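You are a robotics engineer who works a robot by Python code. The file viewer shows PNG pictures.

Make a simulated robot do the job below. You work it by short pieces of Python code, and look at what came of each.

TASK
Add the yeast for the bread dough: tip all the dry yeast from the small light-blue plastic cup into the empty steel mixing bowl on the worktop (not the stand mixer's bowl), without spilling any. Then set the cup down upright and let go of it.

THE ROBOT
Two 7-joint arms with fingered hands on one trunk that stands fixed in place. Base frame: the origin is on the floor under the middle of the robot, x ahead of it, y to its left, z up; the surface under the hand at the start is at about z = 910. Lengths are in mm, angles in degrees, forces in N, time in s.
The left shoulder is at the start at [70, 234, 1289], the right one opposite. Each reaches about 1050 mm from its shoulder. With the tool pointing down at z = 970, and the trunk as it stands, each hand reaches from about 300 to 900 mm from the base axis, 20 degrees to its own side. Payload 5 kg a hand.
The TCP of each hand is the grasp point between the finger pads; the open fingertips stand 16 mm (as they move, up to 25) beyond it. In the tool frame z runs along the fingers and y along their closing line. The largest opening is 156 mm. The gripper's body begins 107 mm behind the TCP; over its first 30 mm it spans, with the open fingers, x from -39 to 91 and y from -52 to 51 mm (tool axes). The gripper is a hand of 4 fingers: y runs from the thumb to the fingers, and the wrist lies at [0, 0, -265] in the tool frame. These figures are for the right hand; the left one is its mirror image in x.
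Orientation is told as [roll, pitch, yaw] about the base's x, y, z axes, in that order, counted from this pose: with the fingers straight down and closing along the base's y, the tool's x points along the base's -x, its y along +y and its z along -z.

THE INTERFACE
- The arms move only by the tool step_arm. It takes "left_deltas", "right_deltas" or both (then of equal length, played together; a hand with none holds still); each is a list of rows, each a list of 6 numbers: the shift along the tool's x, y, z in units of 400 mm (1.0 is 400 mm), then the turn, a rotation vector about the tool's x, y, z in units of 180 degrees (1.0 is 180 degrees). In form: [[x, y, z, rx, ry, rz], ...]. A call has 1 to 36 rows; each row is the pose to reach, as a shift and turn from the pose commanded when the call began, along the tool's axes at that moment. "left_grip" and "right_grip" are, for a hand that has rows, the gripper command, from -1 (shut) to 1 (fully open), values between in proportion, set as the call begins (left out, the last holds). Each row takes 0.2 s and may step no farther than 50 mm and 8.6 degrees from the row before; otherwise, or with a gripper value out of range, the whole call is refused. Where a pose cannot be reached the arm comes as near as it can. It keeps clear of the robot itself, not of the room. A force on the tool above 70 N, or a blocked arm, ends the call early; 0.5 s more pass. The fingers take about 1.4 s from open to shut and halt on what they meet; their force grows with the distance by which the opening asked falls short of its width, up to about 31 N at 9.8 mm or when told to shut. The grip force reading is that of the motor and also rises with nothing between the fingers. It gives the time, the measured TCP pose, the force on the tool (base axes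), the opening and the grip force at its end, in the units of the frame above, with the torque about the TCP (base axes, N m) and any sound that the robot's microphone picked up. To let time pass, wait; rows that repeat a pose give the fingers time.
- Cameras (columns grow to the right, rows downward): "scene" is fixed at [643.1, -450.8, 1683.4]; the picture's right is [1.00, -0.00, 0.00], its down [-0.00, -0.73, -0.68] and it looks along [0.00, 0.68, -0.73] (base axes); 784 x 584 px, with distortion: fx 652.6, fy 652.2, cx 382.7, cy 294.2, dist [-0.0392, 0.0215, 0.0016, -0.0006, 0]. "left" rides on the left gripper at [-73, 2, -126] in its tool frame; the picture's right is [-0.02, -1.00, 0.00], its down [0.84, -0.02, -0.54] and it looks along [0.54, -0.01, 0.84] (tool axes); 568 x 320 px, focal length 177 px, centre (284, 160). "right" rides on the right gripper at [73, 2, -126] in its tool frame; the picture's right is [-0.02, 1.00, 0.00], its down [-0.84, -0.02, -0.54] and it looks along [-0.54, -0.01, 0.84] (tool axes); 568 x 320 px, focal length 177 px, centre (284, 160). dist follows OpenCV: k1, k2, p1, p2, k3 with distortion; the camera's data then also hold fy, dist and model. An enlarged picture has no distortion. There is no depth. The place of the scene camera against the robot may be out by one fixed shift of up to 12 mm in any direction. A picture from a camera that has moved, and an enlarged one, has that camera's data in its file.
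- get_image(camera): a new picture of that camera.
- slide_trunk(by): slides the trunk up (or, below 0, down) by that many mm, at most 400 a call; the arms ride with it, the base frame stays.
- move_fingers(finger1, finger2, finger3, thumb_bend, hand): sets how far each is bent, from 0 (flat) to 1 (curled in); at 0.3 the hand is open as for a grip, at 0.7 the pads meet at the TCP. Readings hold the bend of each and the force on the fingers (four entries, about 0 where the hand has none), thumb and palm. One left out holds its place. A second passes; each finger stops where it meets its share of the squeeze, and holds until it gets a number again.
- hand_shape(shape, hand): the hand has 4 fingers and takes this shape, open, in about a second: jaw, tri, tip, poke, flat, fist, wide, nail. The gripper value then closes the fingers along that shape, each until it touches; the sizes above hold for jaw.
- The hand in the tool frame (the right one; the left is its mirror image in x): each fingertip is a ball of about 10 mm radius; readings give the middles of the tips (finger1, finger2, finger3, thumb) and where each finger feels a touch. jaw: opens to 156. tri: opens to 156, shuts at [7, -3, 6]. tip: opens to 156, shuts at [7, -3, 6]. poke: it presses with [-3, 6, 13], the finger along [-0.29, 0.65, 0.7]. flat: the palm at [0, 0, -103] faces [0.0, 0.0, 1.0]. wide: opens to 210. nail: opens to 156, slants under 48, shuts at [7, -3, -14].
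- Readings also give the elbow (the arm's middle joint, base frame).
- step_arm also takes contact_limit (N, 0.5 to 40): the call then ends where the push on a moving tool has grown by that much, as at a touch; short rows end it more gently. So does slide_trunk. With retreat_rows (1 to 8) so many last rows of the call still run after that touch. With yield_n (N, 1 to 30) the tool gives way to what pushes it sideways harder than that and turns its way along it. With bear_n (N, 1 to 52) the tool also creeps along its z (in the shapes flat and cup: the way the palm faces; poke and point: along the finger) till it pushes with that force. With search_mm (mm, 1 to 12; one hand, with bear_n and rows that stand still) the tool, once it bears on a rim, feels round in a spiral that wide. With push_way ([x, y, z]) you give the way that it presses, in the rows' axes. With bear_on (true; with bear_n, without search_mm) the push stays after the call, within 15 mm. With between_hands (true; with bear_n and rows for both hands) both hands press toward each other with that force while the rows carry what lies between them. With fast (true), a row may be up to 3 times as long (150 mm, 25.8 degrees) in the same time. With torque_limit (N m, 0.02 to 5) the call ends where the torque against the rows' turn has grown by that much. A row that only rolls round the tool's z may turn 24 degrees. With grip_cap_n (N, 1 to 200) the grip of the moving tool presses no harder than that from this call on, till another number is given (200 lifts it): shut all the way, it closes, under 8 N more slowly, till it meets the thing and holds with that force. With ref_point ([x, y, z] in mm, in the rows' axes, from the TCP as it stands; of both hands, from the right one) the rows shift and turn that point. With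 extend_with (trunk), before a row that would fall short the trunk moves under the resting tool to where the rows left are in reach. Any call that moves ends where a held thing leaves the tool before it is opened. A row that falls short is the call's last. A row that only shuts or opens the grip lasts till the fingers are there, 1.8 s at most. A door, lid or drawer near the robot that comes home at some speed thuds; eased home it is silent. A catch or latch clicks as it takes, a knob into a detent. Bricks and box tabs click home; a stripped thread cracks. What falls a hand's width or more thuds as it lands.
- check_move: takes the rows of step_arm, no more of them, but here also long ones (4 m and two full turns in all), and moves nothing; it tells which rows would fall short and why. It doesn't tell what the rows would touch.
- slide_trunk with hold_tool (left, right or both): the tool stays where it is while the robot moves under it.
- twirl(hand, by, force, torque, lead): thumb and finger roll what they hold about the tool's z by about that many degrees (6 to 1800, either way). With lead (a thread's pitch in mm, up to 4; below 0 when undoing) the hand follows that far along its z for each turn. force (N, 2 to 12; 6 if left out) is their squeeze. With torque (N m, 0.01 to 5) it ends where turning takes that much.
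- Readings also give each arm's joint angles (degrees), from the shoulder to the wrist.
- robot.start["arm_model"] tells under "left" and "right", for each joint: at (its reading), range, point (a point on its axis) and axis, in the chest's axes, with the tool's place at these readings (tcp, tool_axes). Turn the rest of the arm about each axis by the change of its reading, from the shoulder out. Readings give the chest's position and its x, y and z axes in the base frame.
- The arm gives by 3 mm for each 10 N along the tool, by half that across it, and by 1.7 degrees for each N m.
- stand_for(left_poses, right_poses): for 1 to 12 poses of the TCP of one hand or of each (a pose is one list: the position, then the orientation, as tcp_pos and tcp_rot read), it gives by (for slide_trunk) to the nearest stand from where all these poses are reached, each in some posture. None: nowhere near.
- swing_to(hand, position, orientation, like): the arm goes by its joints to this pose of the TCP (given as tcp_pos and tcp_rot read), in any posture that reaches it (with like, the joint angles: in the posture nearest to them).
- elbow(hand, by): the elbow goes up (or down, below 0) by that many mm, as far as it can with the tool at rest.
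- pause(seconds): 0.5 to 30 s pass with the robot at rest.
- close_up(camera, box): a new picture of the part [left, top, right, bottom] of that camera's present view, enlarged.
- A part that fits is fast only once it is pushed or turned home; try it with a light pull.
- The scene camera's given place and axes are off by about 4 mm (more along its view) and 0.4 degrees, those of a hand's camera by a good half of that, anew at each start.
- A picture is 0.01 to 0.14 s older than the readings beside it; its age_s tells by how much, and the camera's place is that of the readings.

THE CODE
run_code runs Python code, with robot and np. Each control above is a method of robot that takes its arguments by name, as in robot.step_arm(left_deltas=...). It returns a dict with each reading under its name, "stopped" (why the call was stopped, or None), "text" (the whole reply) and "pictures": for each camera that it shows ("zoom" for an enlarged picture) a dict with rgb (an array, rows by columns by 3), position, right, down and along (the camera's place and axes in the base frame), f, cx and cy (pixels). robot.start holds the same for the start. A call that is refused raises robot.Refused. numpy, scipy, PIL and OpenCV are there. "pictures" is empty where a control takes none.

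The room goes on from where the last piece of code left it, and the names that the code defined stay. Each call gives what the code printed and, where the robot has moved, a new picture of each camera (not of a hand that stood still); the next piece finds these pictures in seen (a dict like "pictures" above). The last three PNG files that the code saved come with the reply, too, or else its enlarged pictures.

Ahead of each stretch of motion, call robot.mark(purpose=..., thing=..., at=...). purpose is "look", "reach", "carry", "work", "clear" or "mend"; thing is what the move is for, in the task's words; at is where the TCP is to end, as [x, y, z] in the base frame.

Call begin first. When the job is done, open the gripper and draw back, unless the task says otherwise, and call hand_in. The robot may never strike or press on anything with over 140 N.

Request:
begin()

```text
The code runs in /workdir/runs/start0.
clock: 0.0
left_tcp_pos: [507.1, 169.0, 1298.0]
left_tcp_rot: [0.0, 0.0, 0.1]
left_force: [0.2, -0.1, 0.3]
left_torque: [-0.02, -0.03, 0.01]
left_width: 156.0
left_grasp_force: 0.0
left_shape: jaw
left_bend: [0.3, 0.3, 0.3, 0.3]
left_finger forces: [0.0, 0.0, 0.1, 0.0, 0.1, 0.0]
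left_fingertips: [[-21.9, 88.0, 5.3], [22.3, 87.3, 6.0], [22.3, -88.4, 5.0], [-21.3, -87.7, 6.6]]
left_joint angles: [108.5, 51.3, -76.9, 97.7, -73.5, 115.2, -38.5]
left_elbow: [299.4, 492.4, 1375.4]
right_tcp_pos: [501.2, -187.5, 1254.6]
right_tcp_rot: [0.1, -0.1, 0.0]
right_force: [-0.9, -0.1, -0.1]
right_torque: [-0.03, 0.03, 0.02]
right_width: 155.9
right_grasp_force: 0.1
right_shape: jaw
right_bend: [0.3, 0.3, 0.3, 0.3]
right_finger forces: [0.1, 0.0, 0.0, 0.0, 0.0, 0.1]
right_fingertips: [[22.4, 86.9, 5.8], [-21.9, 87.2, 6.6], [-22.1, -87.0, 5.4], [22.2, -86.7, 5.6]]
right_joint angles: [-11.5, 142.9, 23.9, 106.7, -39.0, 80.2, 119.5]
right_elbow: [159.5, -436.3, 1565.7]
trunk travel left (down, up): [-675.0, 265.0]
chest position: [-1.0, -0.1, 1289.2]
chest axes: [[1.0, -0.0002, -0.0001], [0.0002, 1.0, 0.0], [0.0001, 0.0, 1.0]]
at 0 s; pictures: scene, right, left
```

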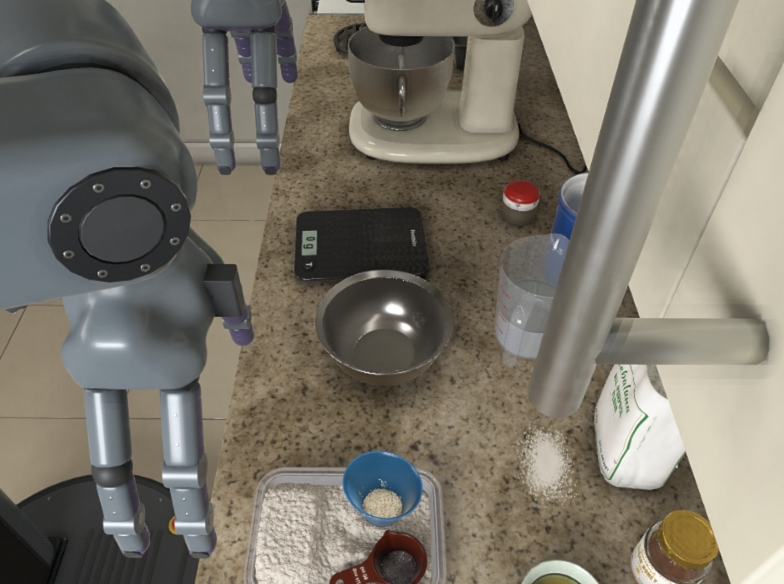

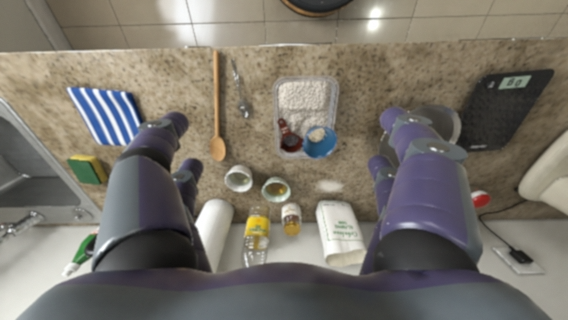

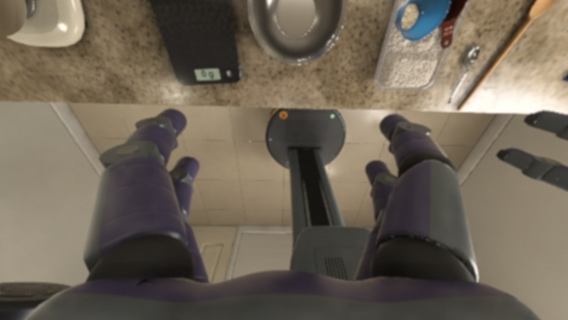

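```python
from PIL import Image
import json
print(robot.start.keys())
for k,v in robot.start['pictures'].items():
    print(k,{a:b for a,b in v.items() if a!='rgb'})
print(robot.start['arm_model'])
a=robot.close_up(camera='scene',box=[290,420,490,584])
b=robot.close_up(camera='scene',box=[290,240,490,410])
c=robot.close_up(camera='right',box=[250,60,380,180])
for n,r in zip('abc',(a,b,c)):
    p=r['pictures']['zoom']; print({a:b for a,b in p.items() if a!='rgb'}, p['rgb'].shape)
    Image.fromarray(p['rgb']).save(n+'.png')
```

```text
dict_keys(['stopped', 'text', 'clock', 'left_tcp_pos', 'left_tcp_rot', 'left_force', 'left_torque', 'left_width', 'left_grasp_force', 'left_shape', 'left_bend', 'left_finger forces', 'left_fingertips', 'left_joint angles', 'left_elbow', 'right_tcp_pos', 'right_tcp_rot', 'right_force', 'right_torque', 'right_width', 'right_grasp_force', 'right_shape', 'right_bend', 'right_finger forces', 'right_fingertips', 'right_joint angles', 'right_elbow', 'trunk travel left (down, up)', 'chest position', 'chest axes', 'pictures', 'arm_model'])
scene {'position': array([ 643.1, -450.8, 1683.4]), 'right': array([ 1.   , -0.001,  0.   ]), 'down': array([-7.000e-04, -7.302e-01, -6.832e-01]), 'along': array([ 7.000e-04,  6.832e-01, -7.302e-01]), 'f': 652.6, 'cx': 382.7, 'cy': 294.2, 'fy': 652.2, 'dist': array([-0.0392,  0.0215,  0.0016, -0.0006,  0.    ]), 'model': 'radial', 'age_s': 0.036}
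right {'position': array([ 427.6, -186.3, 1380.7]), 'right': array([2.600e-02, 9.996e-01, 5.000e-04]), 'down': array([ 0.8383, -0.0222,  0.5448]), 'along': array([ 0.5446, -0.0138, -0.8386]), 'f': 177.0, 'cx': 284.0, 'cy': 160.0, 'age_s': 0.021}
left {'position': array([ 580.7,  171.5, 1422.8]), 'right': array([ 2.610e-02, -9.997e-01,  8.000e-04]), 'down': array([-0.8388, -0.0215,  0.5441]), 'along': array([-0.5439, -0.0149, -0.839 ]), 'f': 177.0, 'cx': 284.0, 'cy': 160.0, 'age_s': 0.054}
{'left': {'at': [108.51, 51.35, -76.92, 97.67, -73.47, 115.16, -38.53], 'range': [[-66.0, 170.0], [-23.0, 147.0], [-147.0, 147.0], [2.0, 144.0], [-164.0, 164.0], [-115.0, 115.0], [-172.0, 172.0]], 'point': [[69.8, 157.0, 0.1], [69.8, 233.6, 0.1], [132.2, 315.9, 21.0], [299.3, 488.0, 84.8], [397.7, 415.2, 150.8], [507.0, 169.6, 273.1], [507.0, 169.6, 218.1]], 'axis': [[0.0, -1.0, 0.0], [-0.3176, 0.0, 0.9482], [-0.5923, -0.7809, -0.1983], [0.4769, -0.1413, -0.8675], [-0.5646, 0.7072, -0.4256], [0.7815, 0.6239, 0.0], [-0.0003, 0.0003, 1.0]], 'slides': [False, False, False, False, False, False, False], 'tcp': [507.0, 169.5, 8.4], 'tool_axes': [[-1.0, -0.0012, -0.0003], [-0.0012, 1.0, -0.0003], [0.0003, -0.0003, -1.0]]}, 'right': {'at': [-11.48, 142.95, 23.92, 106.68, -39.02, 80.17, 119.48], 'range': [[-66.0, 170.0], [-23.0, 147.0], [-147.0, 147.0], [2.0, 144.0], [-164.0, 164.0], [-115.0, 115.0], [-172.0, 172.0]], 'point': [[69.8, -157.0, 0.1], [69.8, -233.6, 0.1], [86.5, -297.1, 82.5], [156.6, -434.7, 276.8], [286.7, -385.3, 279.1], [500.3, -187.4, 230.4], [500.4, -187.3, 175.4]], 'axis': [[0.0, -1.0, 0.0], [-0.98, 0.0, 0.1989], [0.1588, -0.6025, 0.7822], [-0.2878, 0.7296, 0.6204], [0.8591, 0.4829, -0.1694], [-0.49, 0.8717, -0.0001], [0.0013, 0.0006, -1.0]], 'slides': [False, False, False,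 False, False, False, False], 'tcp': [500.7, -187.2, -34.2], 'tool_axes': [[-1.0, 0.0024, -0.0013], [0.0024, 1.0, 0.0006], [0.0013, 0.0006, -1.0]]}}
{'position': array([ 643.1, -450.8, 1683.4]), 'right': array([ 1.   , -0.001,  0.   ]), 'down': array([-7.000e-04, -7.302e-01, -6.832e-01]), 'along': array([ 7.000e-04,  6.832e-01, -7.302e-01]), 'f': 2302.6, 'cx': 365.6, 'cy': -444.4, 'age_s': 0.036} (585, 784, 3)
{'position': array([ 643.1, -450.8, 1683.4]), 'right': array([ 1.   , -0.001,  0.   ]), 'down': array([-7.000e-04, -7.302e-01, -6.832e-01]), 'along': array([ 7.000e-04,  6.832e-01, -7.302e-01]), 'f': 2239.8, 'cx': 366.5, 'cy': 186.5, 'age_s': 0.036} (585, 784, 3)
{'position': array([ 427.6, -186.3, 1380.7]), 'right': array([2.600e-02, 9.996e-01, 5.000e-04]), 'down': array([ 0.8383, -0.0222,  0.5448]), 'along': array([ 0.5446, -0.0138, -0.8386]), 'f': 471.9, 'cx': 201.3, 'cy': 266.7, 'age_s': 0.021} (320, 568, 3)
at 0 s; pictures: a.png, b.png, c.png
```

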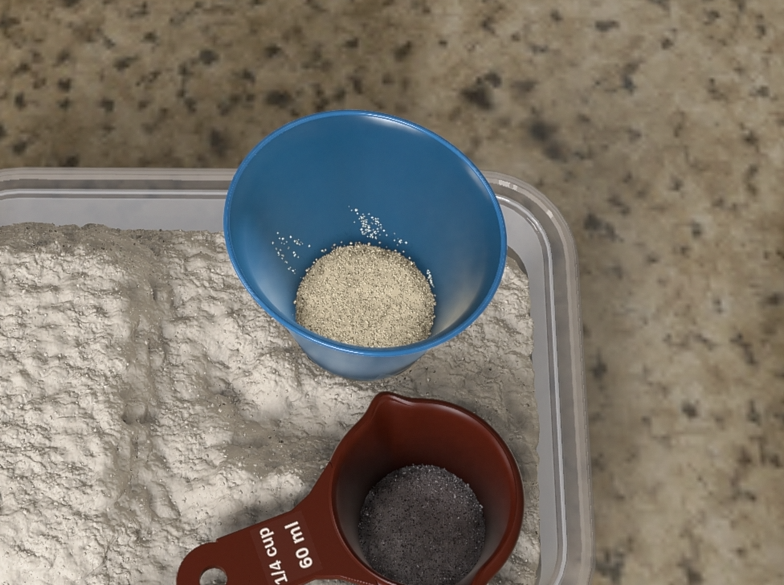

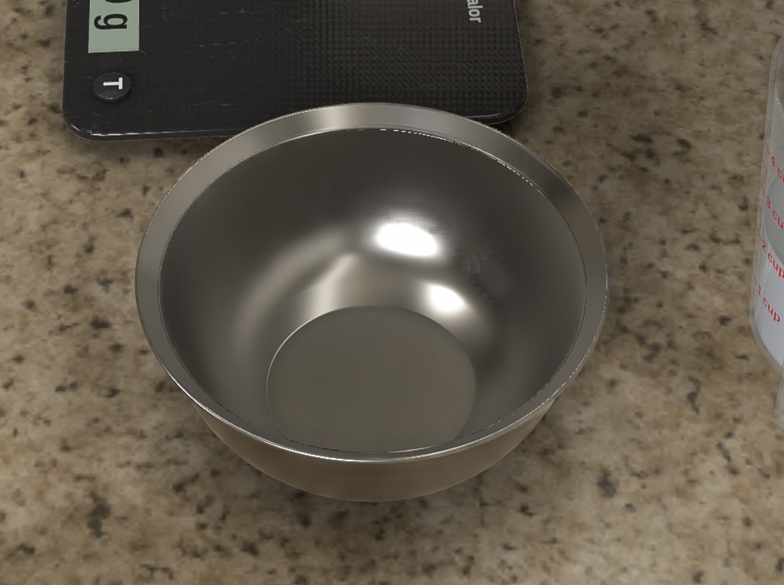

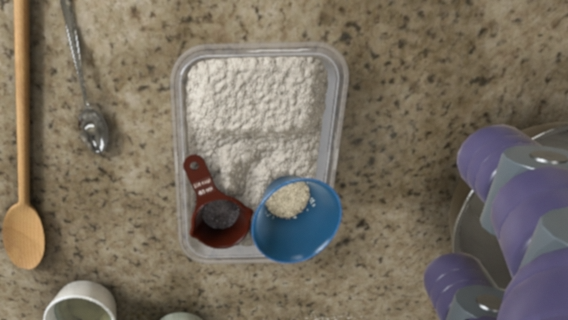

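```python
Z={}
def cu(name,cam,box,scale=1):
    r=robot.close_up(camera=cam,box=box); p=r['pictures']['zoom']; Z[name]=p
    im=Image.fromarray(p['rgb'])
    if scale!=1: im=im.resize((int(im.width*scale),int(im.height*scale)),Image.LANCZOS)
    im.save(name+'.png'); print(name,p['f'],p['cx'],p['cy'],p['rgb'].shape); return p
Z['a']=a['pictures']['zoom'];Z['b']=b['pictures']['zoom'];Z['c']=c['pictures']['zoom']
cu('d','right',[265,105,360,165],2)
cu('e','left',[360,0,490,90],2)
cu('f','scene',[220,420,460,584],1.5)
```

```text
d 943.8 132.0 293.3 (320, 568, 3)
e 629.2 -217.3 568.9 (320, 568, 3)
f 2117.0 531.3 -385.4 (585, 784, 3)
at 0 s; pictures: d.png, e.png, f.png
```

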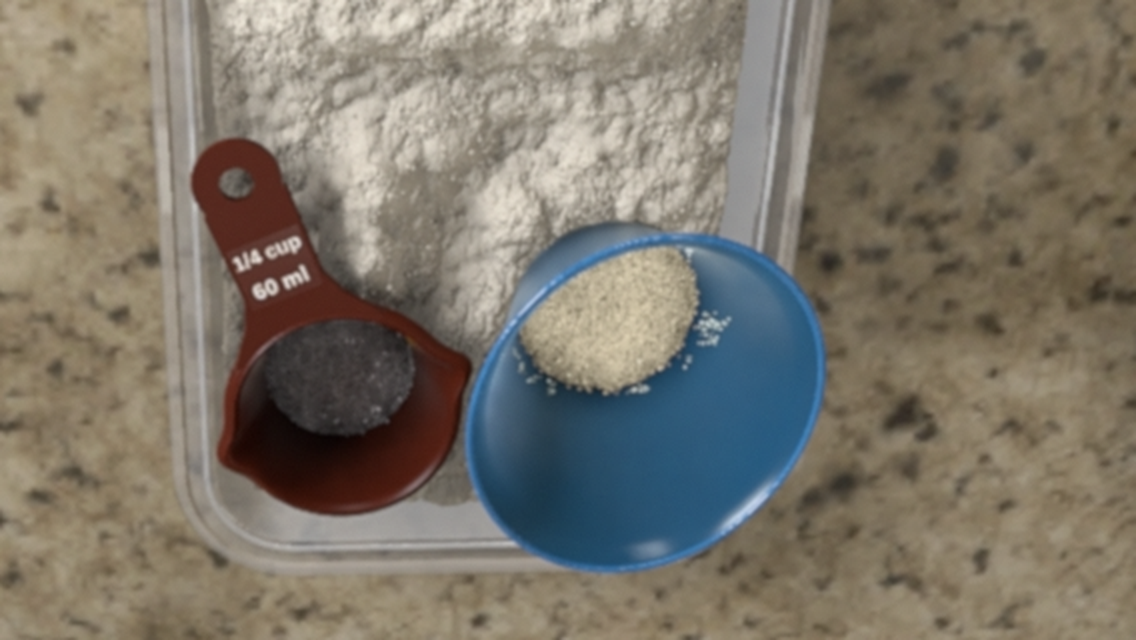

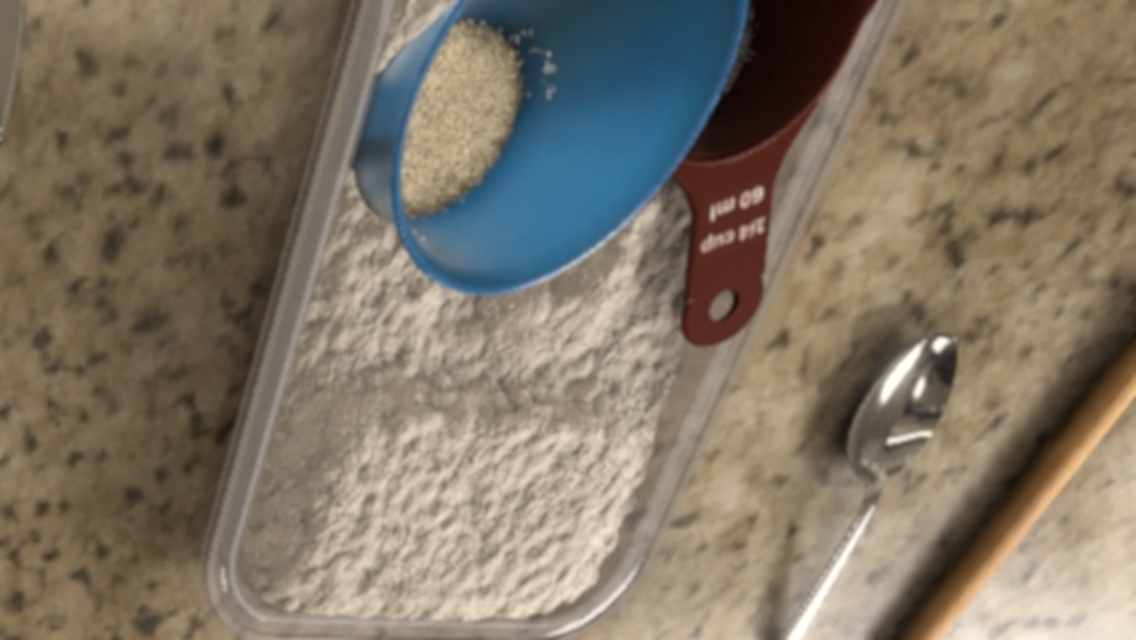

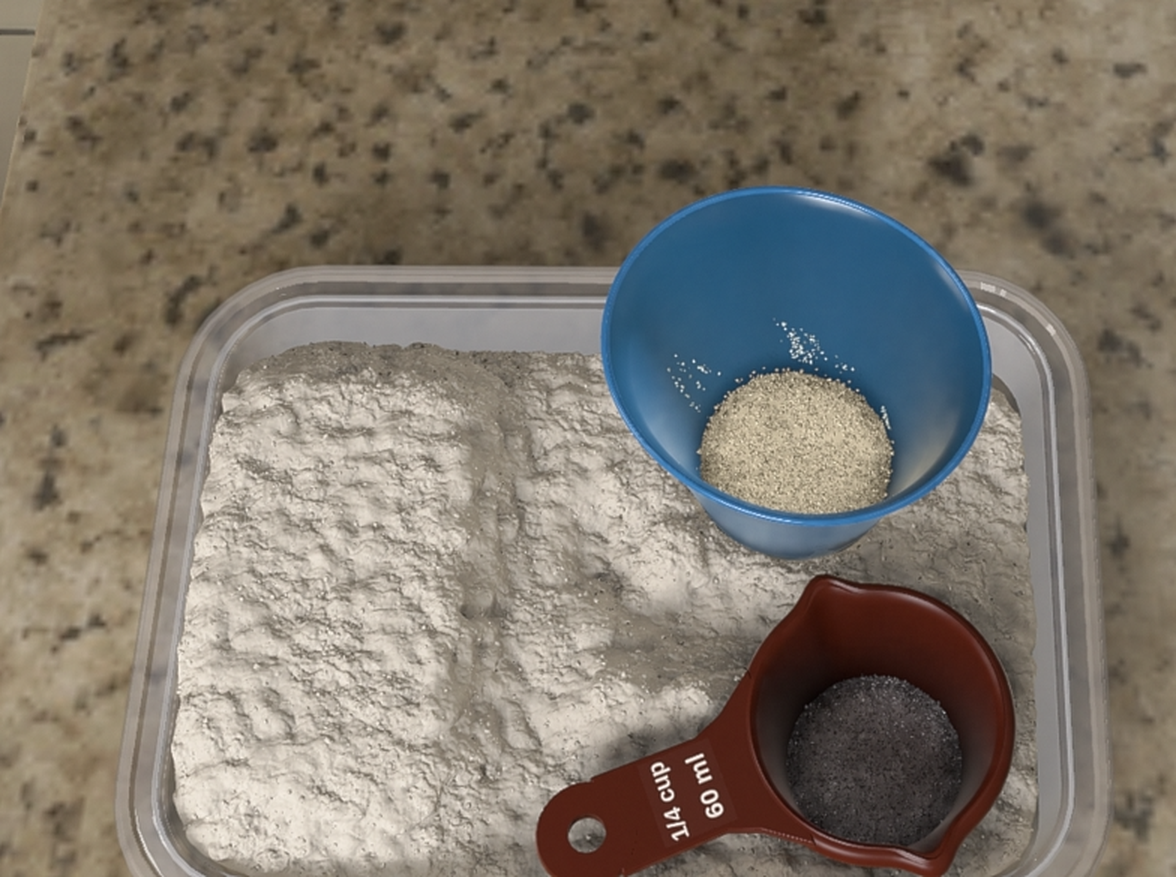

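```python
import cv2
from scipy.optimize import least_squares
def proj(p,X):
    X=np.atleast_2d(X)-p['position']
    z=X@p['along']; return np.c_[p['f']*(X@p['right'])/z+p['cx'], p['f']*(X@p['down'])/z+p['cy']]
def ray(p,u,v):
    d=p['along']+p['right']*(u-p['cx'])/p['f']+p['down']*(v-p['cy'])/p['f']; return d/np.linalg.norm(d)
def onz(p,u,v,z):
    d=ray(p,u,v); return p['position']+d*(z-p['position'][2])/d[2]
def tri(obs):
    A=np.zeros((3,3));bb=np.zeros(3)
    for p,u,v in obs:
        d=ray(p,u,v);M=np.eye(3)-np.outer(d,d);A+=M;bb+=M@p['position']
    X=np.linalg.solve(A,bb)
    return X,[np.round(proj(p,X)[0]-[u,v],1) for p,u,v in obs]
# rim points (outer edge), hand-picked
pa=np.array([(224,218),(232,181),(262,140),(300,118),(350,110),(400,118),(450,143),(490,183),(507,238),(498,283),(470,322),(425,348),(375,357),(320,346),(275,320),(240,275)])
pd=np.array([(466,430),(478,375),(515,315),(570,268),(630,241),(690,234),(750,246),(800,285),(826,355),(815,420),(780,485),(725,535),(660,565),(600,573),(540,560),(490,515)])/2
pe=np.array([(392,190),(402,125),(425,58),(458,0),(750,20),(735,80),(690,160),(620,232),(550,278),(485,295),(430,277),(402,240)])/2
def ell(q,n=360):
    c=q[:3];a_,b_,ph,tx,ty=q[3:8]
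    t=np.linspace(0,2*np.pi,n,endpoint=False)
    P=np.c_[a_*np.cos(t),b_*np.sin(t),0*t]
    from scipy.spatial.transform import Rotation as R
    return R.from_rotvec([tx,ty,0]).apply(R.from_rotvec([0,0,ph]).apply(P))+c
def dist_curve(pts,cur):
    out=[]
    for p in pts:
        A=cur;B=np.roll(cur,-1,0);d=B-A;t=np.clip(((p-A)*d).sum(1)/(d*d).sum(1),0,1);q=A+t[:,None]*d
        k=np.argmin(np.linalg.norm(q-p,axis=1)); s=np.sign(d[k,0]*(p-q[k])[1]-d[k,1]*(p-q[k])[0])
        out.append(s*np.linalg.norm(q[k]-p))
    return np.array(out)
views=[(Z['a'],pa),(Z['d'],pd),(Z['e'],pe)]
def res(q,views):
    P=ell(q);return np.concatenate([dist_curve(pts,proj(p,P))/p['f']*np.linalg.norm(q[:3]-p['position']) for p,pts in views])
s=least_squares(res,[643,-150,1000,45,40,0.3,0,0],args=(views,));print(np.round(s.x,2),np.round(s.fun,1))
s2=least_squares(lambda x:res(np.r_[x[:4],x[3],0,x[4:]],views),[643,-150,1000,45,0,0]);print(np.round(s2.x,2),np.round(s2.fun,1))
s3=least_squares(lambda x:res(np.r_[x,0,0],views),[643,-150,1000,45,40,.3]);print(np.round(s3.x,2),np.round(s3.fun,1))
print('hole',tri([(Z['a'],213,578),(Z['d'],236/2,183/2),(Z['e'],723/2,305/2)]))
print('spout',tri([(Z['a'],386,394),(Z['d'],470/2,365/2)]))
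print('yeast',tri([(Z['a'],365,298),(Z['d'],610/2,313/2),(Z['e'],458/2,118/2)]))
cu('g','left',[235,0,360,75],2)
cu('h','right',[360,90,480,180],2)
```

```text
[ 6.4093e+02 -9.9070e+01  9.8276e+02  4.1630e+01  4.7250e+01  1.1400e+00
 -2.0000e-02  1.0000e-02] [-2.4 -1.2  0.9  2.3  3.   3.3  3.4  3.8  2.6  0.9 -0.4 -1.2 -1.3 -2.1
 -2.8 -3.8  2.   2.5  2.4  2.   1.4  0.5 -0.2 -1.5 -2.6 -3.5 -3.3 -3.1
 -2.7 -2.  -0.8  0.1  0.9 -0.6 -0.7 -1.2 -0.8  1.2  1.2 -0.4 -0.2  0.7
  0.9  1.1]
[ 6.4013e+02 -9.8810e+01  9.8253e+02  4.4110e+01 -1.0000e-02 -3.0000e-02] [-0.4  1.6  2.8  2.7  1.6  0.9  1.5  3.9  5.6  5.2  3.6  0.6 -2.1 -4.9
 -5.8 -4.8  0.7 -0.1 -0.6 -0.1  0.8  1.3  1.7  0.3 -2.9 -5.6 -5.6 -4.2
 -1.9  0.4  2.2  1.9  0.8 -2.7 -3.9 -4.3 -0.3 -0.2 -1.4 -2.4 -0.2  3.2
  4.4  3.2]
[640.85 -99.11 982.82  47.19  41.62   2.69] [-2.3 -1.2  0.7  2.   2.6  2.9  3.2  3.8  2.8  1.1 -0.4 -1.4 -1.7 -2.5
 -3.  -3.9  1.7  2.2  2.1  1.7  1.2  0.4 -0.3 -1.5 -2.8 -3.8 -3.6 -3.4
 -2.9 -2.  -0.8  0.   1.  -0.3 -0.2 -0.6 -0.5  1.5  1.6  0.1  0.2  0.9
  0.9  1.1]
hole (array([ 595.00550188, -195.72753616,  944.94913542]), [array([-3.4,  4.9]), array([3.1, 1.7]), array([ 0.7, -0.5])])
spout (array([ 648.79519337, -136.27766172,  939.76155396]), [array([-4.1,  7.4]), array([4.1, 3. ])])
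yeast (array([640.44841073, -99.41950827, 930.89510125]), [array([-8.2,  8.7]), array([3.8, 5.3]), array([-0.9, -0.9])])
g 755.0 226.4 682.7 (320, 568, 3)
h 629.2 -199.6 248.9 (320, 568, 3)
at 0 s; pictures: g.png, h.png
```

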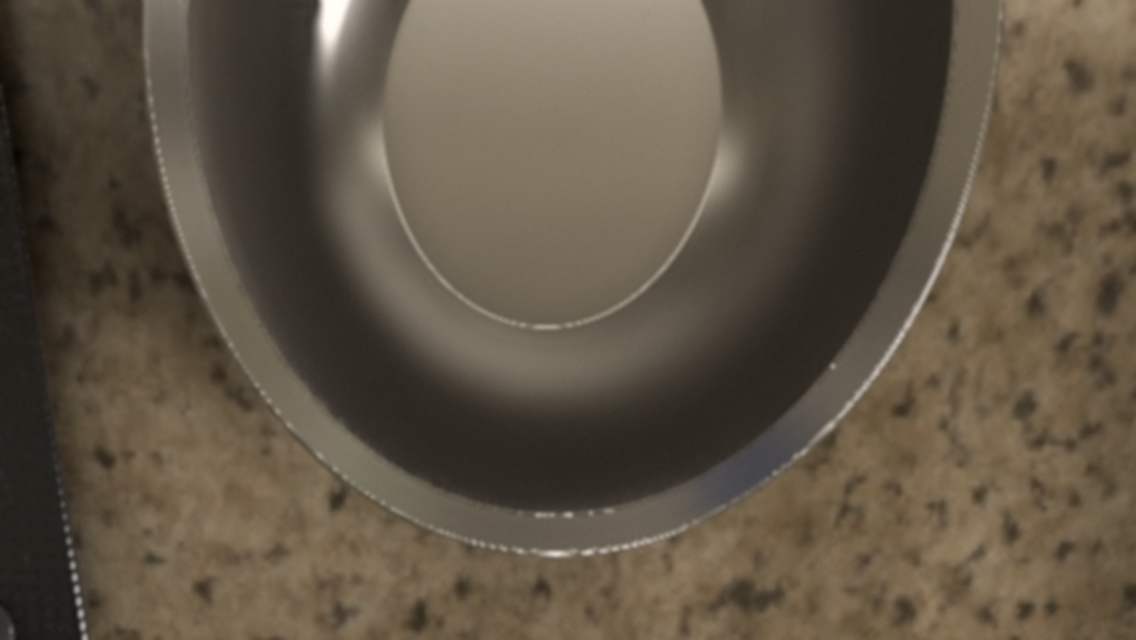

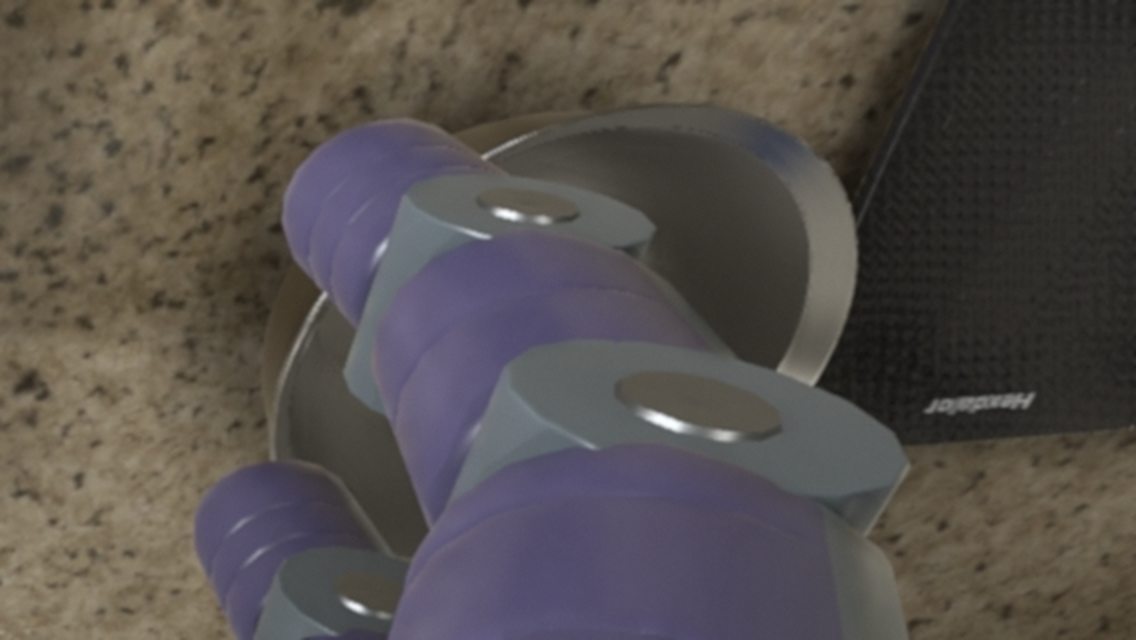

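```python
def shifted(p,d):
    q=dict(p);q['position']=p['position']+d;return q
pb=np.array([(135,285),(146,228),(185,170),(260,121),(370,102),(480,123),(560,175),(600,238),(609,290),(595,350),(555,400),(480,447),(375,463),(280,449),(200,405),(150,345)])
pg=np.array([(143,20),(155,150),(200,290),(290,430),(420,526),(555,556),(700,524),(830,432),(935,285),(985,140),(1003,10)])/2
ph=np.array([(680,103),(780,128),(840,190),(858,260),(845,335),(820,380),(272,420),(290,355)])/2
pbb=np.array([(266,385),(280,345),(320,315),(370,306),(425,317),(463,347),(477,385),(465,425),(280,425)])
pgb=np.array([(408,0),(384,100),(400,205),(460,295),(545,327),(630,300),(700,212),(722,110),(702,0)])/2
def full(x):
    d=x[:3]; cup=np.r_[x[3:9],0,0]; bowl=np.r_[x[9:13],x[12],0,0,0]; bb=np.r_[x[9:11],x[13],x[14],x[14],0,0,0]
    r=[res(cup,[(shifted(Z['a'],d),pa),(Z['d'],pd),(Z['e'],pe)]),
       res(bowl,[(shifted(Z['b'],d),pb),(Z['g'],pg),(Z['h'],ph)]),
       res(bb,[(shifted(Z['b'],d),pbb),(Z['g'],pgb)])]
    for obs in ([(shifted(Z['a'],d),213,578),(Z['d'],118,91.5),(Z['e'],361.5,152.5)],):
        X,e=tri(obs); r.append(np.concatenate([(proj(p,X)[0]-[u,v])/p['f']*np.linalg.norm(X-p['position']) for p,u,v in obs]))
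    r.append(d/8)
    return np.concatenate(r)
s=least_squares(full,[0,0,0,641,-99,983,47,42,2.7,640,120,985,95,913,43]);print(np.round(s.x,1));print(np.round(s.fun,1))
dS=s.x[:3]
print('hole',tri([(shifted(Z['a'],dS),213,578),(Z['d'],236/2,183/2),(Z['e'],723/2,305/2)]))
print('spout',tri([(shifted(Z['a'],dS),386,394),(Z['d'],470/2,365/2)]))
print('yeast',tri([(shifted(Z['a'],dS),365,298),(Z['d'],610/2,313/2),(Z['e'],458/2,118/2)]))
cu('i','scene',[480,0,784,228],1.3)
cu('j','scene',[480,200,784,428],1.3)
cu('k','right',[140,150,430,310],2)
```

```text
[  -3.9    3.3  -17.3  639.7 -100.8  980.5   46.5   41.4    2.6  641.7
  145.9  982.5   95.6  906.6   45.2]
[ 0.5  0.2 -0.1 -0.3 -0.7 -0.9 -0.8  0.2 -0.1 -0.8 -1.  -0.8  0.   0.2
  0.4 -0.1 -0.4 -0.4 -0.5 -0.5 -0.5 -0.7 -0.6 -0.9 -0.9 -1.2 -0.5  0.1
  0.5  0.8  1.  -0.2  0.8  0.   0.8  1.2 -0.   1.3  1.  -0.5 -0.3  0.5
  0.4  0.7 -0.5 -0.3  0.4  1.1  0.5  0.1 -0.2 -0.3  0.3  1.3  1.   1.6
  0.1  0.1 -0.7 -0.5 -0.3  0.6  0.7  1.3  1.7  1.9  1.6  1.2  1.  -0.4
 -1.5 -2.1 -3.3 -3.5 -0.8  1.6  1.   0.4 -0.3 -0.2  0.4  0.3 -0.2  0.1
  0.4  0.3 -0.4 -1.5 -0.8 -0.2  0.1  1.3  1.6  1.2  0.3 -0.9 -2.1  1.1
  0.2  0.4 -0.4  0.3  1.2 -0.5  0.4 -2.2]
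hole (array([ 594.14184793, -196.78510869,  943.90110186]), [array([3.2, 0.5]), array([ 0.9, -0.8]), array([0.3, 1.2])])
spout (array([ 646.09595908, -138.66056417,  941.54495771]), [array([0.1, 0. ]), array([-0., -0.])])
yeast (array([ 639.37376687, -100.89784049,  928.96432282]), [array([0.1, 1.8]), array([0.5, 1.9]), array([-1.1,  1.9])])
i 1630.5 -240.8 750.6 (585, 784, 3)
j 1650.7 -246.1 242.7 (585, 784, 3)
k 346.6 282.0 22.9 (320, 568, 3)
at 0 s; pictures: i.png, j.png, k.png
```

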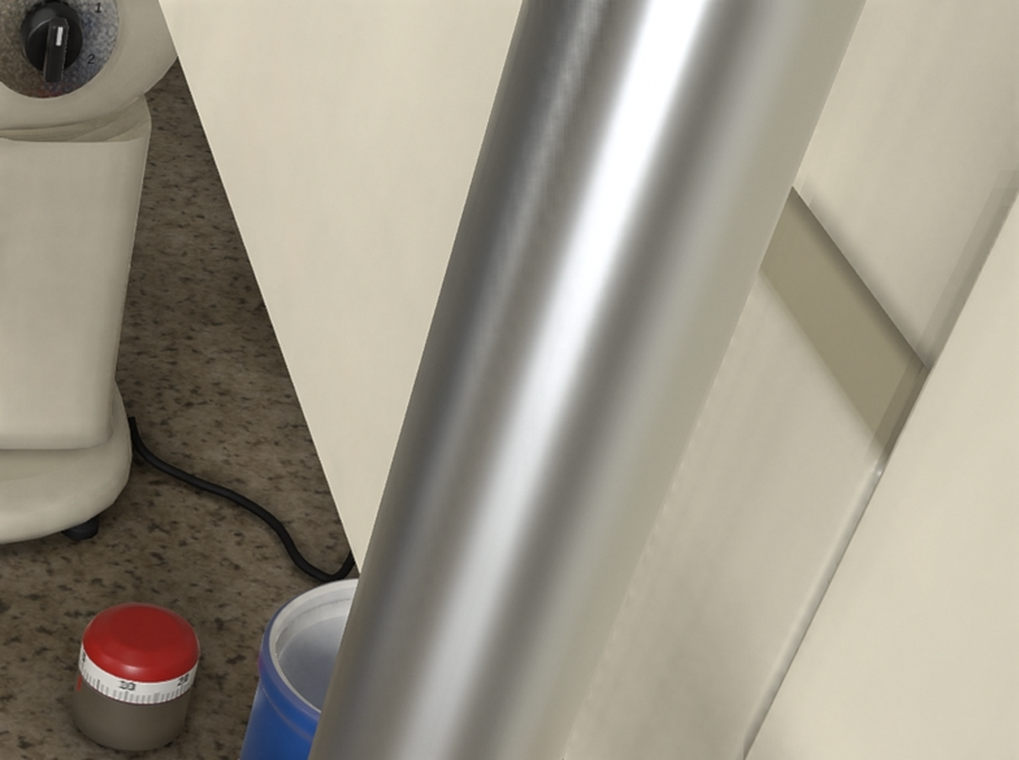

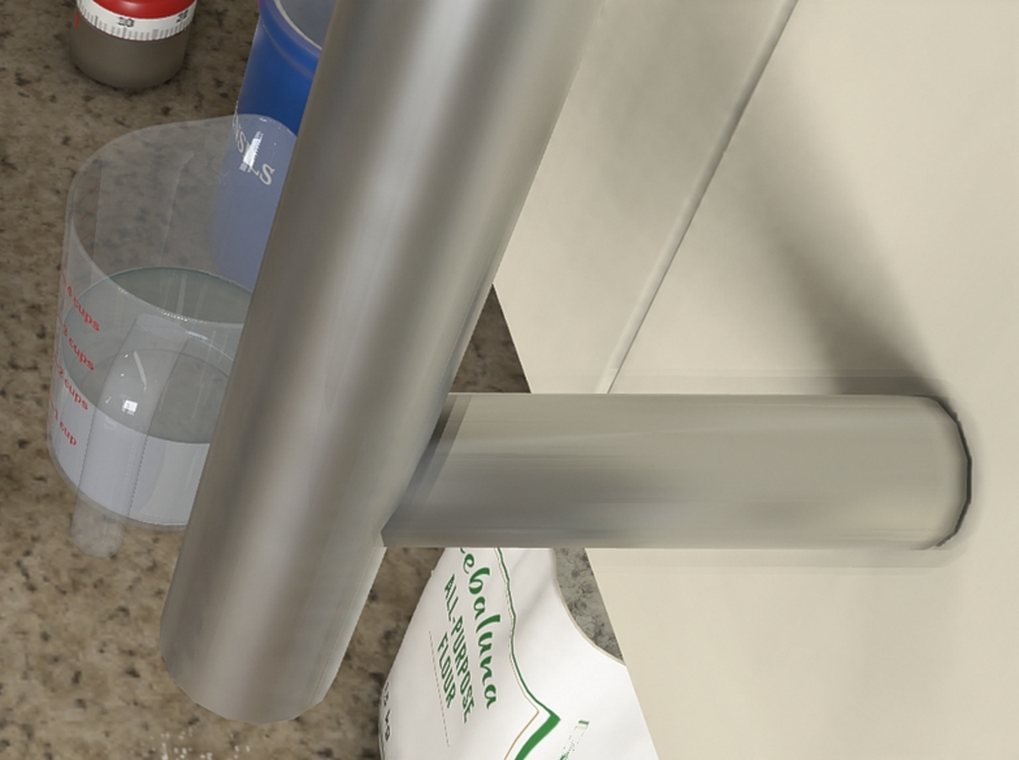

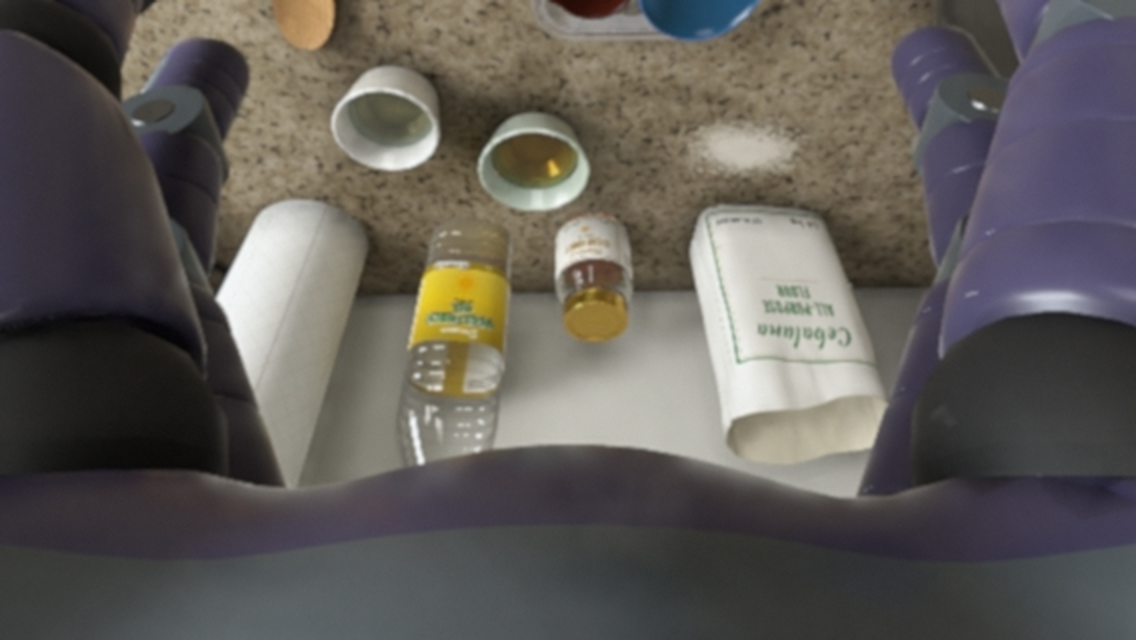

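```python
np.set_printoptions(suppress=True,linewidth=160)
SA,SB,SF=[shifted(Z[k],dS) for k in 'abf']
# red cup rim
ra=np.array([(440,401),(485,422),(515,465),(524,505),(514,550)])
rd=np.array([(462,405),(435,465),(390,502),(340,515),(285,503),(232,380)])/2
rf=np.array([(900,587),(970,625),(1010,690),(1012,745),(985,810)])/1.5
re=np.array([(870,10),(830,80)])/2
s=least_squares(lambda x:res(np.r_[x,x[3],0,0,0],[(SA,ra),(Z['d'],rd),(SF,rf),(Z['e'],re)]),[655,-170,942,30]);print('red',s.x.round(1),s.fun.round(1))
# cup foot
fa=np.array([(305,355),(330,373),(365,380),(400,373),(418,360)])
fd=np.array([(560,237),(590,225),(620,222),(655,228)])/2
fe=np.array([(357,160),(362,195),(385,222),(365,115),(380,75)])/2
s=least_squares(lambda x:res(np.r_[639.7,-100.8,x[0],x[1],x[1],0,0,0],[(SA,fa),(Z['d'],fd),(Z['e'],fe)]),[920,27]);print('foot',s.x.round(1),s.fun.round(1))
s=least_squares(lambda x:res(np.r_[639.7,-100.8,x[0],x[1],x[2],2.6,0,0],[(SA,fa),(Z['d'],fd),(Z['e'],fe)]),[920,27,27]);print('foot',s.x.round(1),s.fun.round(1))
# tray outer edge
for z in (920,925,930,935,940):
    print(z,'+y edge: scene',onz(SF,500/1.5,266/1.5,z).round(0),'right',onz(Z['d'],818/2,100/2,z).round(0),'left',onz(Z['e'],280/2,250/2,z).round(0))
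    print('   +x edge: scene',onz(SF,1103/1.5,600/1.5,z).round(0),'right',onz(Z['d'],400/2,574/2,z).round(0))
    print('   -x edge: scene',onz(SF,143/1.5,600/1.5,z).round(0),'right',onz(Z['c'],260,43,z).round(0),'left',onz(Z['e'],400/2,638/2,z).round(0))
    print('   -y edge: right',onz(Z['d'],160/2,250/2,z).round(0),'left',onz(Z['e'],720/2,420/2,z).round(0))
cu('l','scene',[330,440,460,540],1.5)
cu('m','left',[370,0,470,56],2)
cu('n','right',[262,68,358,122],2)
```

```text
red [ 658.6 -171.7  943.    30.2] [ 0.3 -0.2 -0.8 -0.1  0.9  1.1 -0.8 -0.2  0.5  0.5  0.1  0.5 -0.4 -0.3 -0.6 -0.1  1.4 -1.8]
foot [926.1  27. ] [ 0.2 -0.  -0.5 -0.4 -0.8 -1.  -1.3 -1.6 -1.6  0.5  1.4  1.1 -0.   1.3]
foot [926.1  27.   27. ] [ 0.2 -0.  -0.5 -0.4 -0.8 -1.  -1.3 -1.6 -1.6  0.5  1.4  1.  -0.   1.3]
920 +y edge: scene [563. -47. 920.] right [586. -52. 920.] left [606. -62. 920.]
   +x edge: scene [ 713. -135.  920.] right [ 723. -154.  920.]
   -x edge: scene [ 483. -135.  920.] right [ 491. -135.  920.] left [ 488. -148.  920.]
   -y edge: right [ 621. -218.  920.] left [ 563. -231.  920.]
925 +y edge: scene [564. -50. 925.] right [584. -53. 925.] left [606. -60. 925.]
   +x edge: scene [ 712. -137.  925.] right [ 720. -155.  925.]
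   -x edge: scene [ 484. -137.  925.] right [ 490. -136.  925.] left [ 489. -144.  925.]
   -y edge: right [ 619. -218.  925.] left [ 563. -227.  925.]
930 +y edge: scene [564. -53. 930.] right [582. -55. 930.] left [606. -57. 930.]
   +x edge: scene [ 712. -139.  930.] right [ 717. -155.  930.]
   -x edge: scene [ 485. -139.  930.] right [ 489. -137.  930.] left [ 490. -141.  930.]
   -y edge: right [ 617. -218.  930.] left [ 563. -223.  930.]
935 +y edge: scene [565. -55. 935.] right [581. -56. 935.] left [606. -55. 935.]
   +x edge: scene [ 711. -141.  935.] right [ 714. -155.  935.]
   -x edge: scene [ 486. -141.  935.] right [ 489. -137.  935.] left [ 491. -138.  935.]
   -y edge: right [ 615. -217.  935.] left [ 563. -219.  935.]
940 +y edge: scene [565. -58. 940.] right [579. -58. 940.] left [605. -53. 940.]
   +x edge: scene [ 711. -143.  940.] right [ 711. -156.  940.]
   -x edge: scene [ 488. -143.  940.] right [ 488. -138.  940.] left [ 492. -135.  940.]
   -y edge: right [ 613. -217.  940.] left [ 563. -215.  940.]
l 3783.0 319.8 -846.7 (585, 784, 3)
m 1005.2 -488.5 908.8 (320, 568, 3)
n 1047.0 130.2 544.6 (320, 568, 3)
at 0 s; pictures: l.png, m.png, n.png
```

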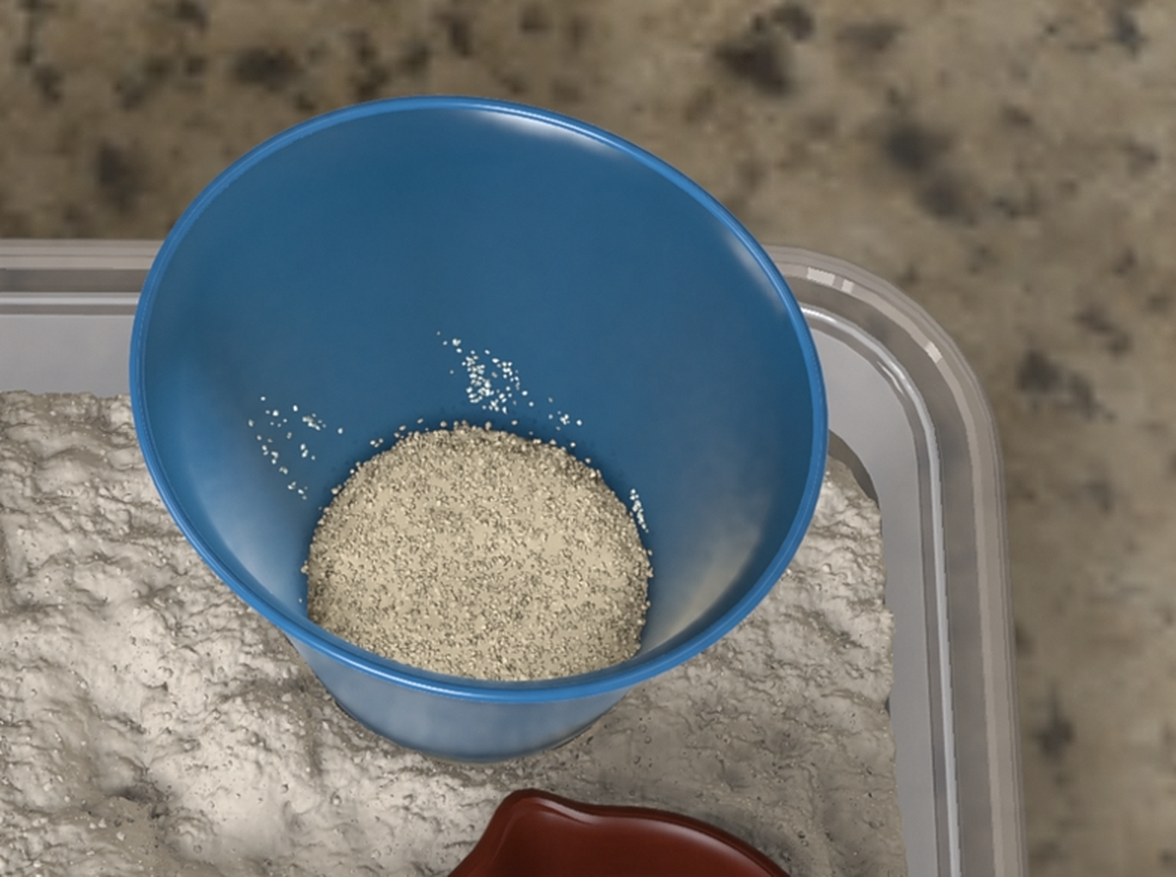

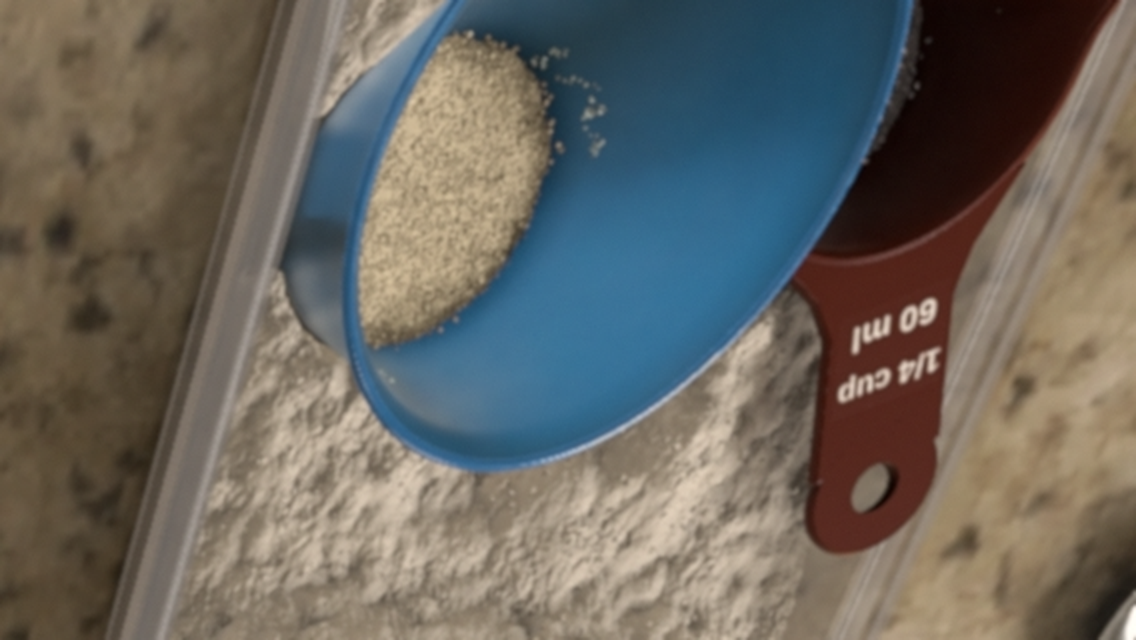

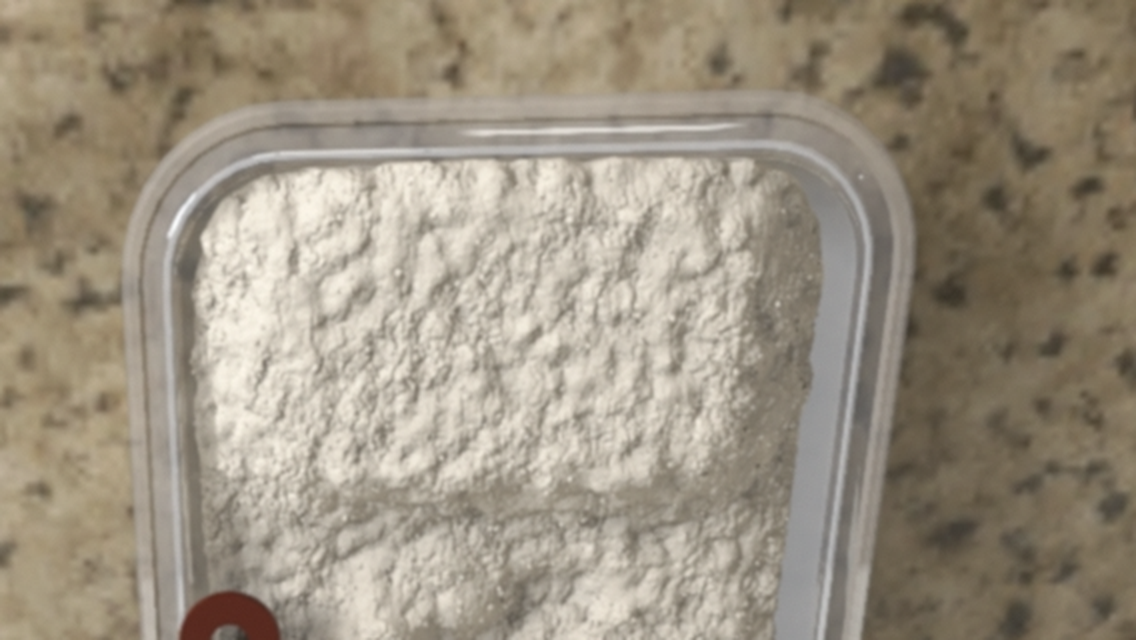

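```python
from scipy.spatial.transform import Rotation as R, Slerp
R0=np.diag([-1.,1,-1])
def rot_of(rpy): return R.from_euler('xyz',rpy,degrees=True).as_matrix()@R0
def rpy_of(M): return R.from_matrix(M@R0.T).as_euler('xyz',degrees=True)
S=robot.start
cmd={h:(np.array(S[h+'_tcp_pos'],float),rot_of(S[h+'_tcp_rot'])) for h in('left','right')}
def rows_of(poses,base):
    p0,M0=base
    return [list(map(float,np.r_[M0.T@(p-p0)/400,R.from_matrix(M0.T@M).as_rotvec()/np.pi])) for p,M in poses]
def Rc(psi,tau): return R.from_euler('ZY',[psi,tau],degrees=True).as_matrix()   # cup frame: f,s,a
TH=60
def T_ct(th,sg=1):
    t=np.radians(th);z=np.array([np.cos(t),0,-np.sin(t)]);x=sg*np.array([np.sin(t),0,np.cos(t)]);return np.c_[x,np.cross(z,x),z]
def pose_from_cup(pt,psi,tau,ref=(0,0,0),th=TH,sg=1,drop=16.5,tipz=13):
    # pt: where the cup-frame point ref (from the rim centre) is to be
    C=Rc(psi,tau);T=T_ct(th,sg)
    tcp_c=np.array([0,0,-drop])-tipz*T[:,2]
    return (np.array(pt,float)+C@(tcp_c-np.array(ref,float)),C@T)
cup0=np.array([639.7,-100.8,980.5]);bowl=np.array([641.7,145.9,982.5])
print('edge',onz(shifted(S['pictures']['right'],0),300,44,910).round(),onz(S['pictures']['left'],300,108,910).round(),'wall',onz(Z['k'],330,145,910).round())
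LIP=(44,0,0)
def plan(hand):
    sg=1 if hand=='left' else -1; p0=-90*sg; p1=-180*sg
    g=pose_from_cup(cup0,p0,0,sg=sg)
    P=[(g[0]-90*g[1][:,2],g[1]),g,pose_from_cup(cup0+[0,0,70],p0,0,sg=sg),pose_from_cup([645,20,1085],(p0+p1)/2,22,sg=sg)]
    for tau,z in((50,1035),(75,1015),(100,1003),(125,1015),(135,1030),(100,1015),(60,1035)):
        P.append(pose_from_cup([650,146,z],p1,tau,LIP,sg=sg))
    P+= [pose_from_cup([580,70,1085],(p0+p1)/2,22,sg=sg),pose_from_cup([525,10,1020],p0,0,sg=sg),pose_from_cup([525,10,965],p0,0,sg=sg)]
    return P
for hand in('left','right'):
    P=plan(hand)
    for p,M in P: print(p.round(),rpy_of(M).round(),(p-265*M[:,2]).round())
    r=robot.check_move(**{hand+'_deltas':rows_of(P,cmd[hand])});print(r['text'])
```

```text
edge [ 427. -150.  910.] [429. 121. 910.] wall [1042. -101.  910.]
[ 640.  -49. 1053.] [ 0. 30. 90.] [ 640.   83. 1283.]
[640. -94. 975.] [ 0. 30. 90.] [ 640.   38. 1205.]
[ 640.  -94. 1045.] [ 0. 30. 90.] [ 640.   38. 1275.]
[ 651.   26. 1083.] [ 0.  8. 45.] [ 677.   52. 1345.]
[ 686.  146. 1070.] [ -0. -20.   0.] [ 596.  146. 1319.]
[ 668.  146. 1062.] [  0. -45.   0.] [ 481.  146. 1250.]
[ 646.  146. 1054.] [ -0. -70.   0.] [ 397.  146. 1144.]
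[ 625.  146. 1059.] [-180.  -85. -180.] [ 361.  146. 1036.]
[ 618.  146. 1069.] [-180.  -75. -180.] [ 362.  146. 1001.]
[ 646.  146. 1066.] [ -0. -70.   0.] [ 397.  146. 1156.]
[ 680.  146. 1076.] [  0. -30.   0.] [ 547.  146. 1306.]
[ 586.   76. 1083.] [ 0.  8. 45.] [ 612.  102. 1345.]
[ 525.   16. 1015.] [ 0. 30. 90.] [ 525.  149. 1244.]
[525.  16. 960.] [ 0. 30. 90.] [ 525.  149. 1189.]
left hand would fall short: row 8, 9, 10 (row 8: joint 3, 5 at its end (1 is at the shoulder); short by 19.0 mm and 22.0 degrees; another posture of the arm reaches the last pose; with extend_with the robot looks for a place from which the rows are in reach)
left fingertips at the last pose, as now bent (base frame): [[437.0, 33.0, 943.0], [437.0, -5.0, 965.0], [613.0, -5.0, 965.0], [613.0, 33.0, 943.0]]
[ 640. -152. 1053.] [  0. -30.  90.] [ 640. -285. 1283.]
[ 640. -107.  975.] [  0. -30.  90.] [ 640. -240. 1205.]
[ 640. -107. 1045.] [  0. -30.  90.] [ 640. -240. 1275.]
[ 651.   14. 1083.] [  0.  -8. 135.] [ 677.  -12. 1345.]
[ 686.  146. 1070.] [  0.  20. 180.] [ 596.  146. 1319.]
[ 668.  146. 1062.] [  0.  45. 180.] [ 481.  146. 1250.]
[ 646.  146. 1054.] [  0.  70. 180.] [ 397.  146. 1144.]
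[ 625.  146. 1059.] [180.  85.  -0.] [ 361.  146. 1036.]
[ 618.  146. 1069.] [180.  75.  -0.] [ 362.  146. 1001.]
[ 646.  146. 1066.] [  0.  70. 180.] [ 397.  146. 1156.]
[ 680.  146. 1076.] [  0.  30. 180.] [ 547.  146. 1306.]
[ 586.   64. 1083.] [  0.  -8. 135.] [ 612.   38. 1345.]
[ 525.    3. 1015.] [  0. -30.  90.] [ 525. -129. 1244.]
[525.   3. 960.] [  0. -30.  90.] [ 525. -129. 1189.]
right hand would fall short: row 4, 5, 6, 7, 8, 9, 10, 11, 12, 13 (row 4: joint 1, 2 at its end (1 is at the shoulder); short by 61.0 mm and 25.0 degrees; another posture of the arm reaches the last pose; with extend_with the robot looks for a place from which the rows are in reach)
right fingertips at the last pose, as now bent (base frame): [[438.0, -12.0, 944.0], [438.0, 26.0, 966.0], [612.0, 25.0, 966.0], [612.0, -13.0, 944.0]]
at 0 s; pictures: scene
```

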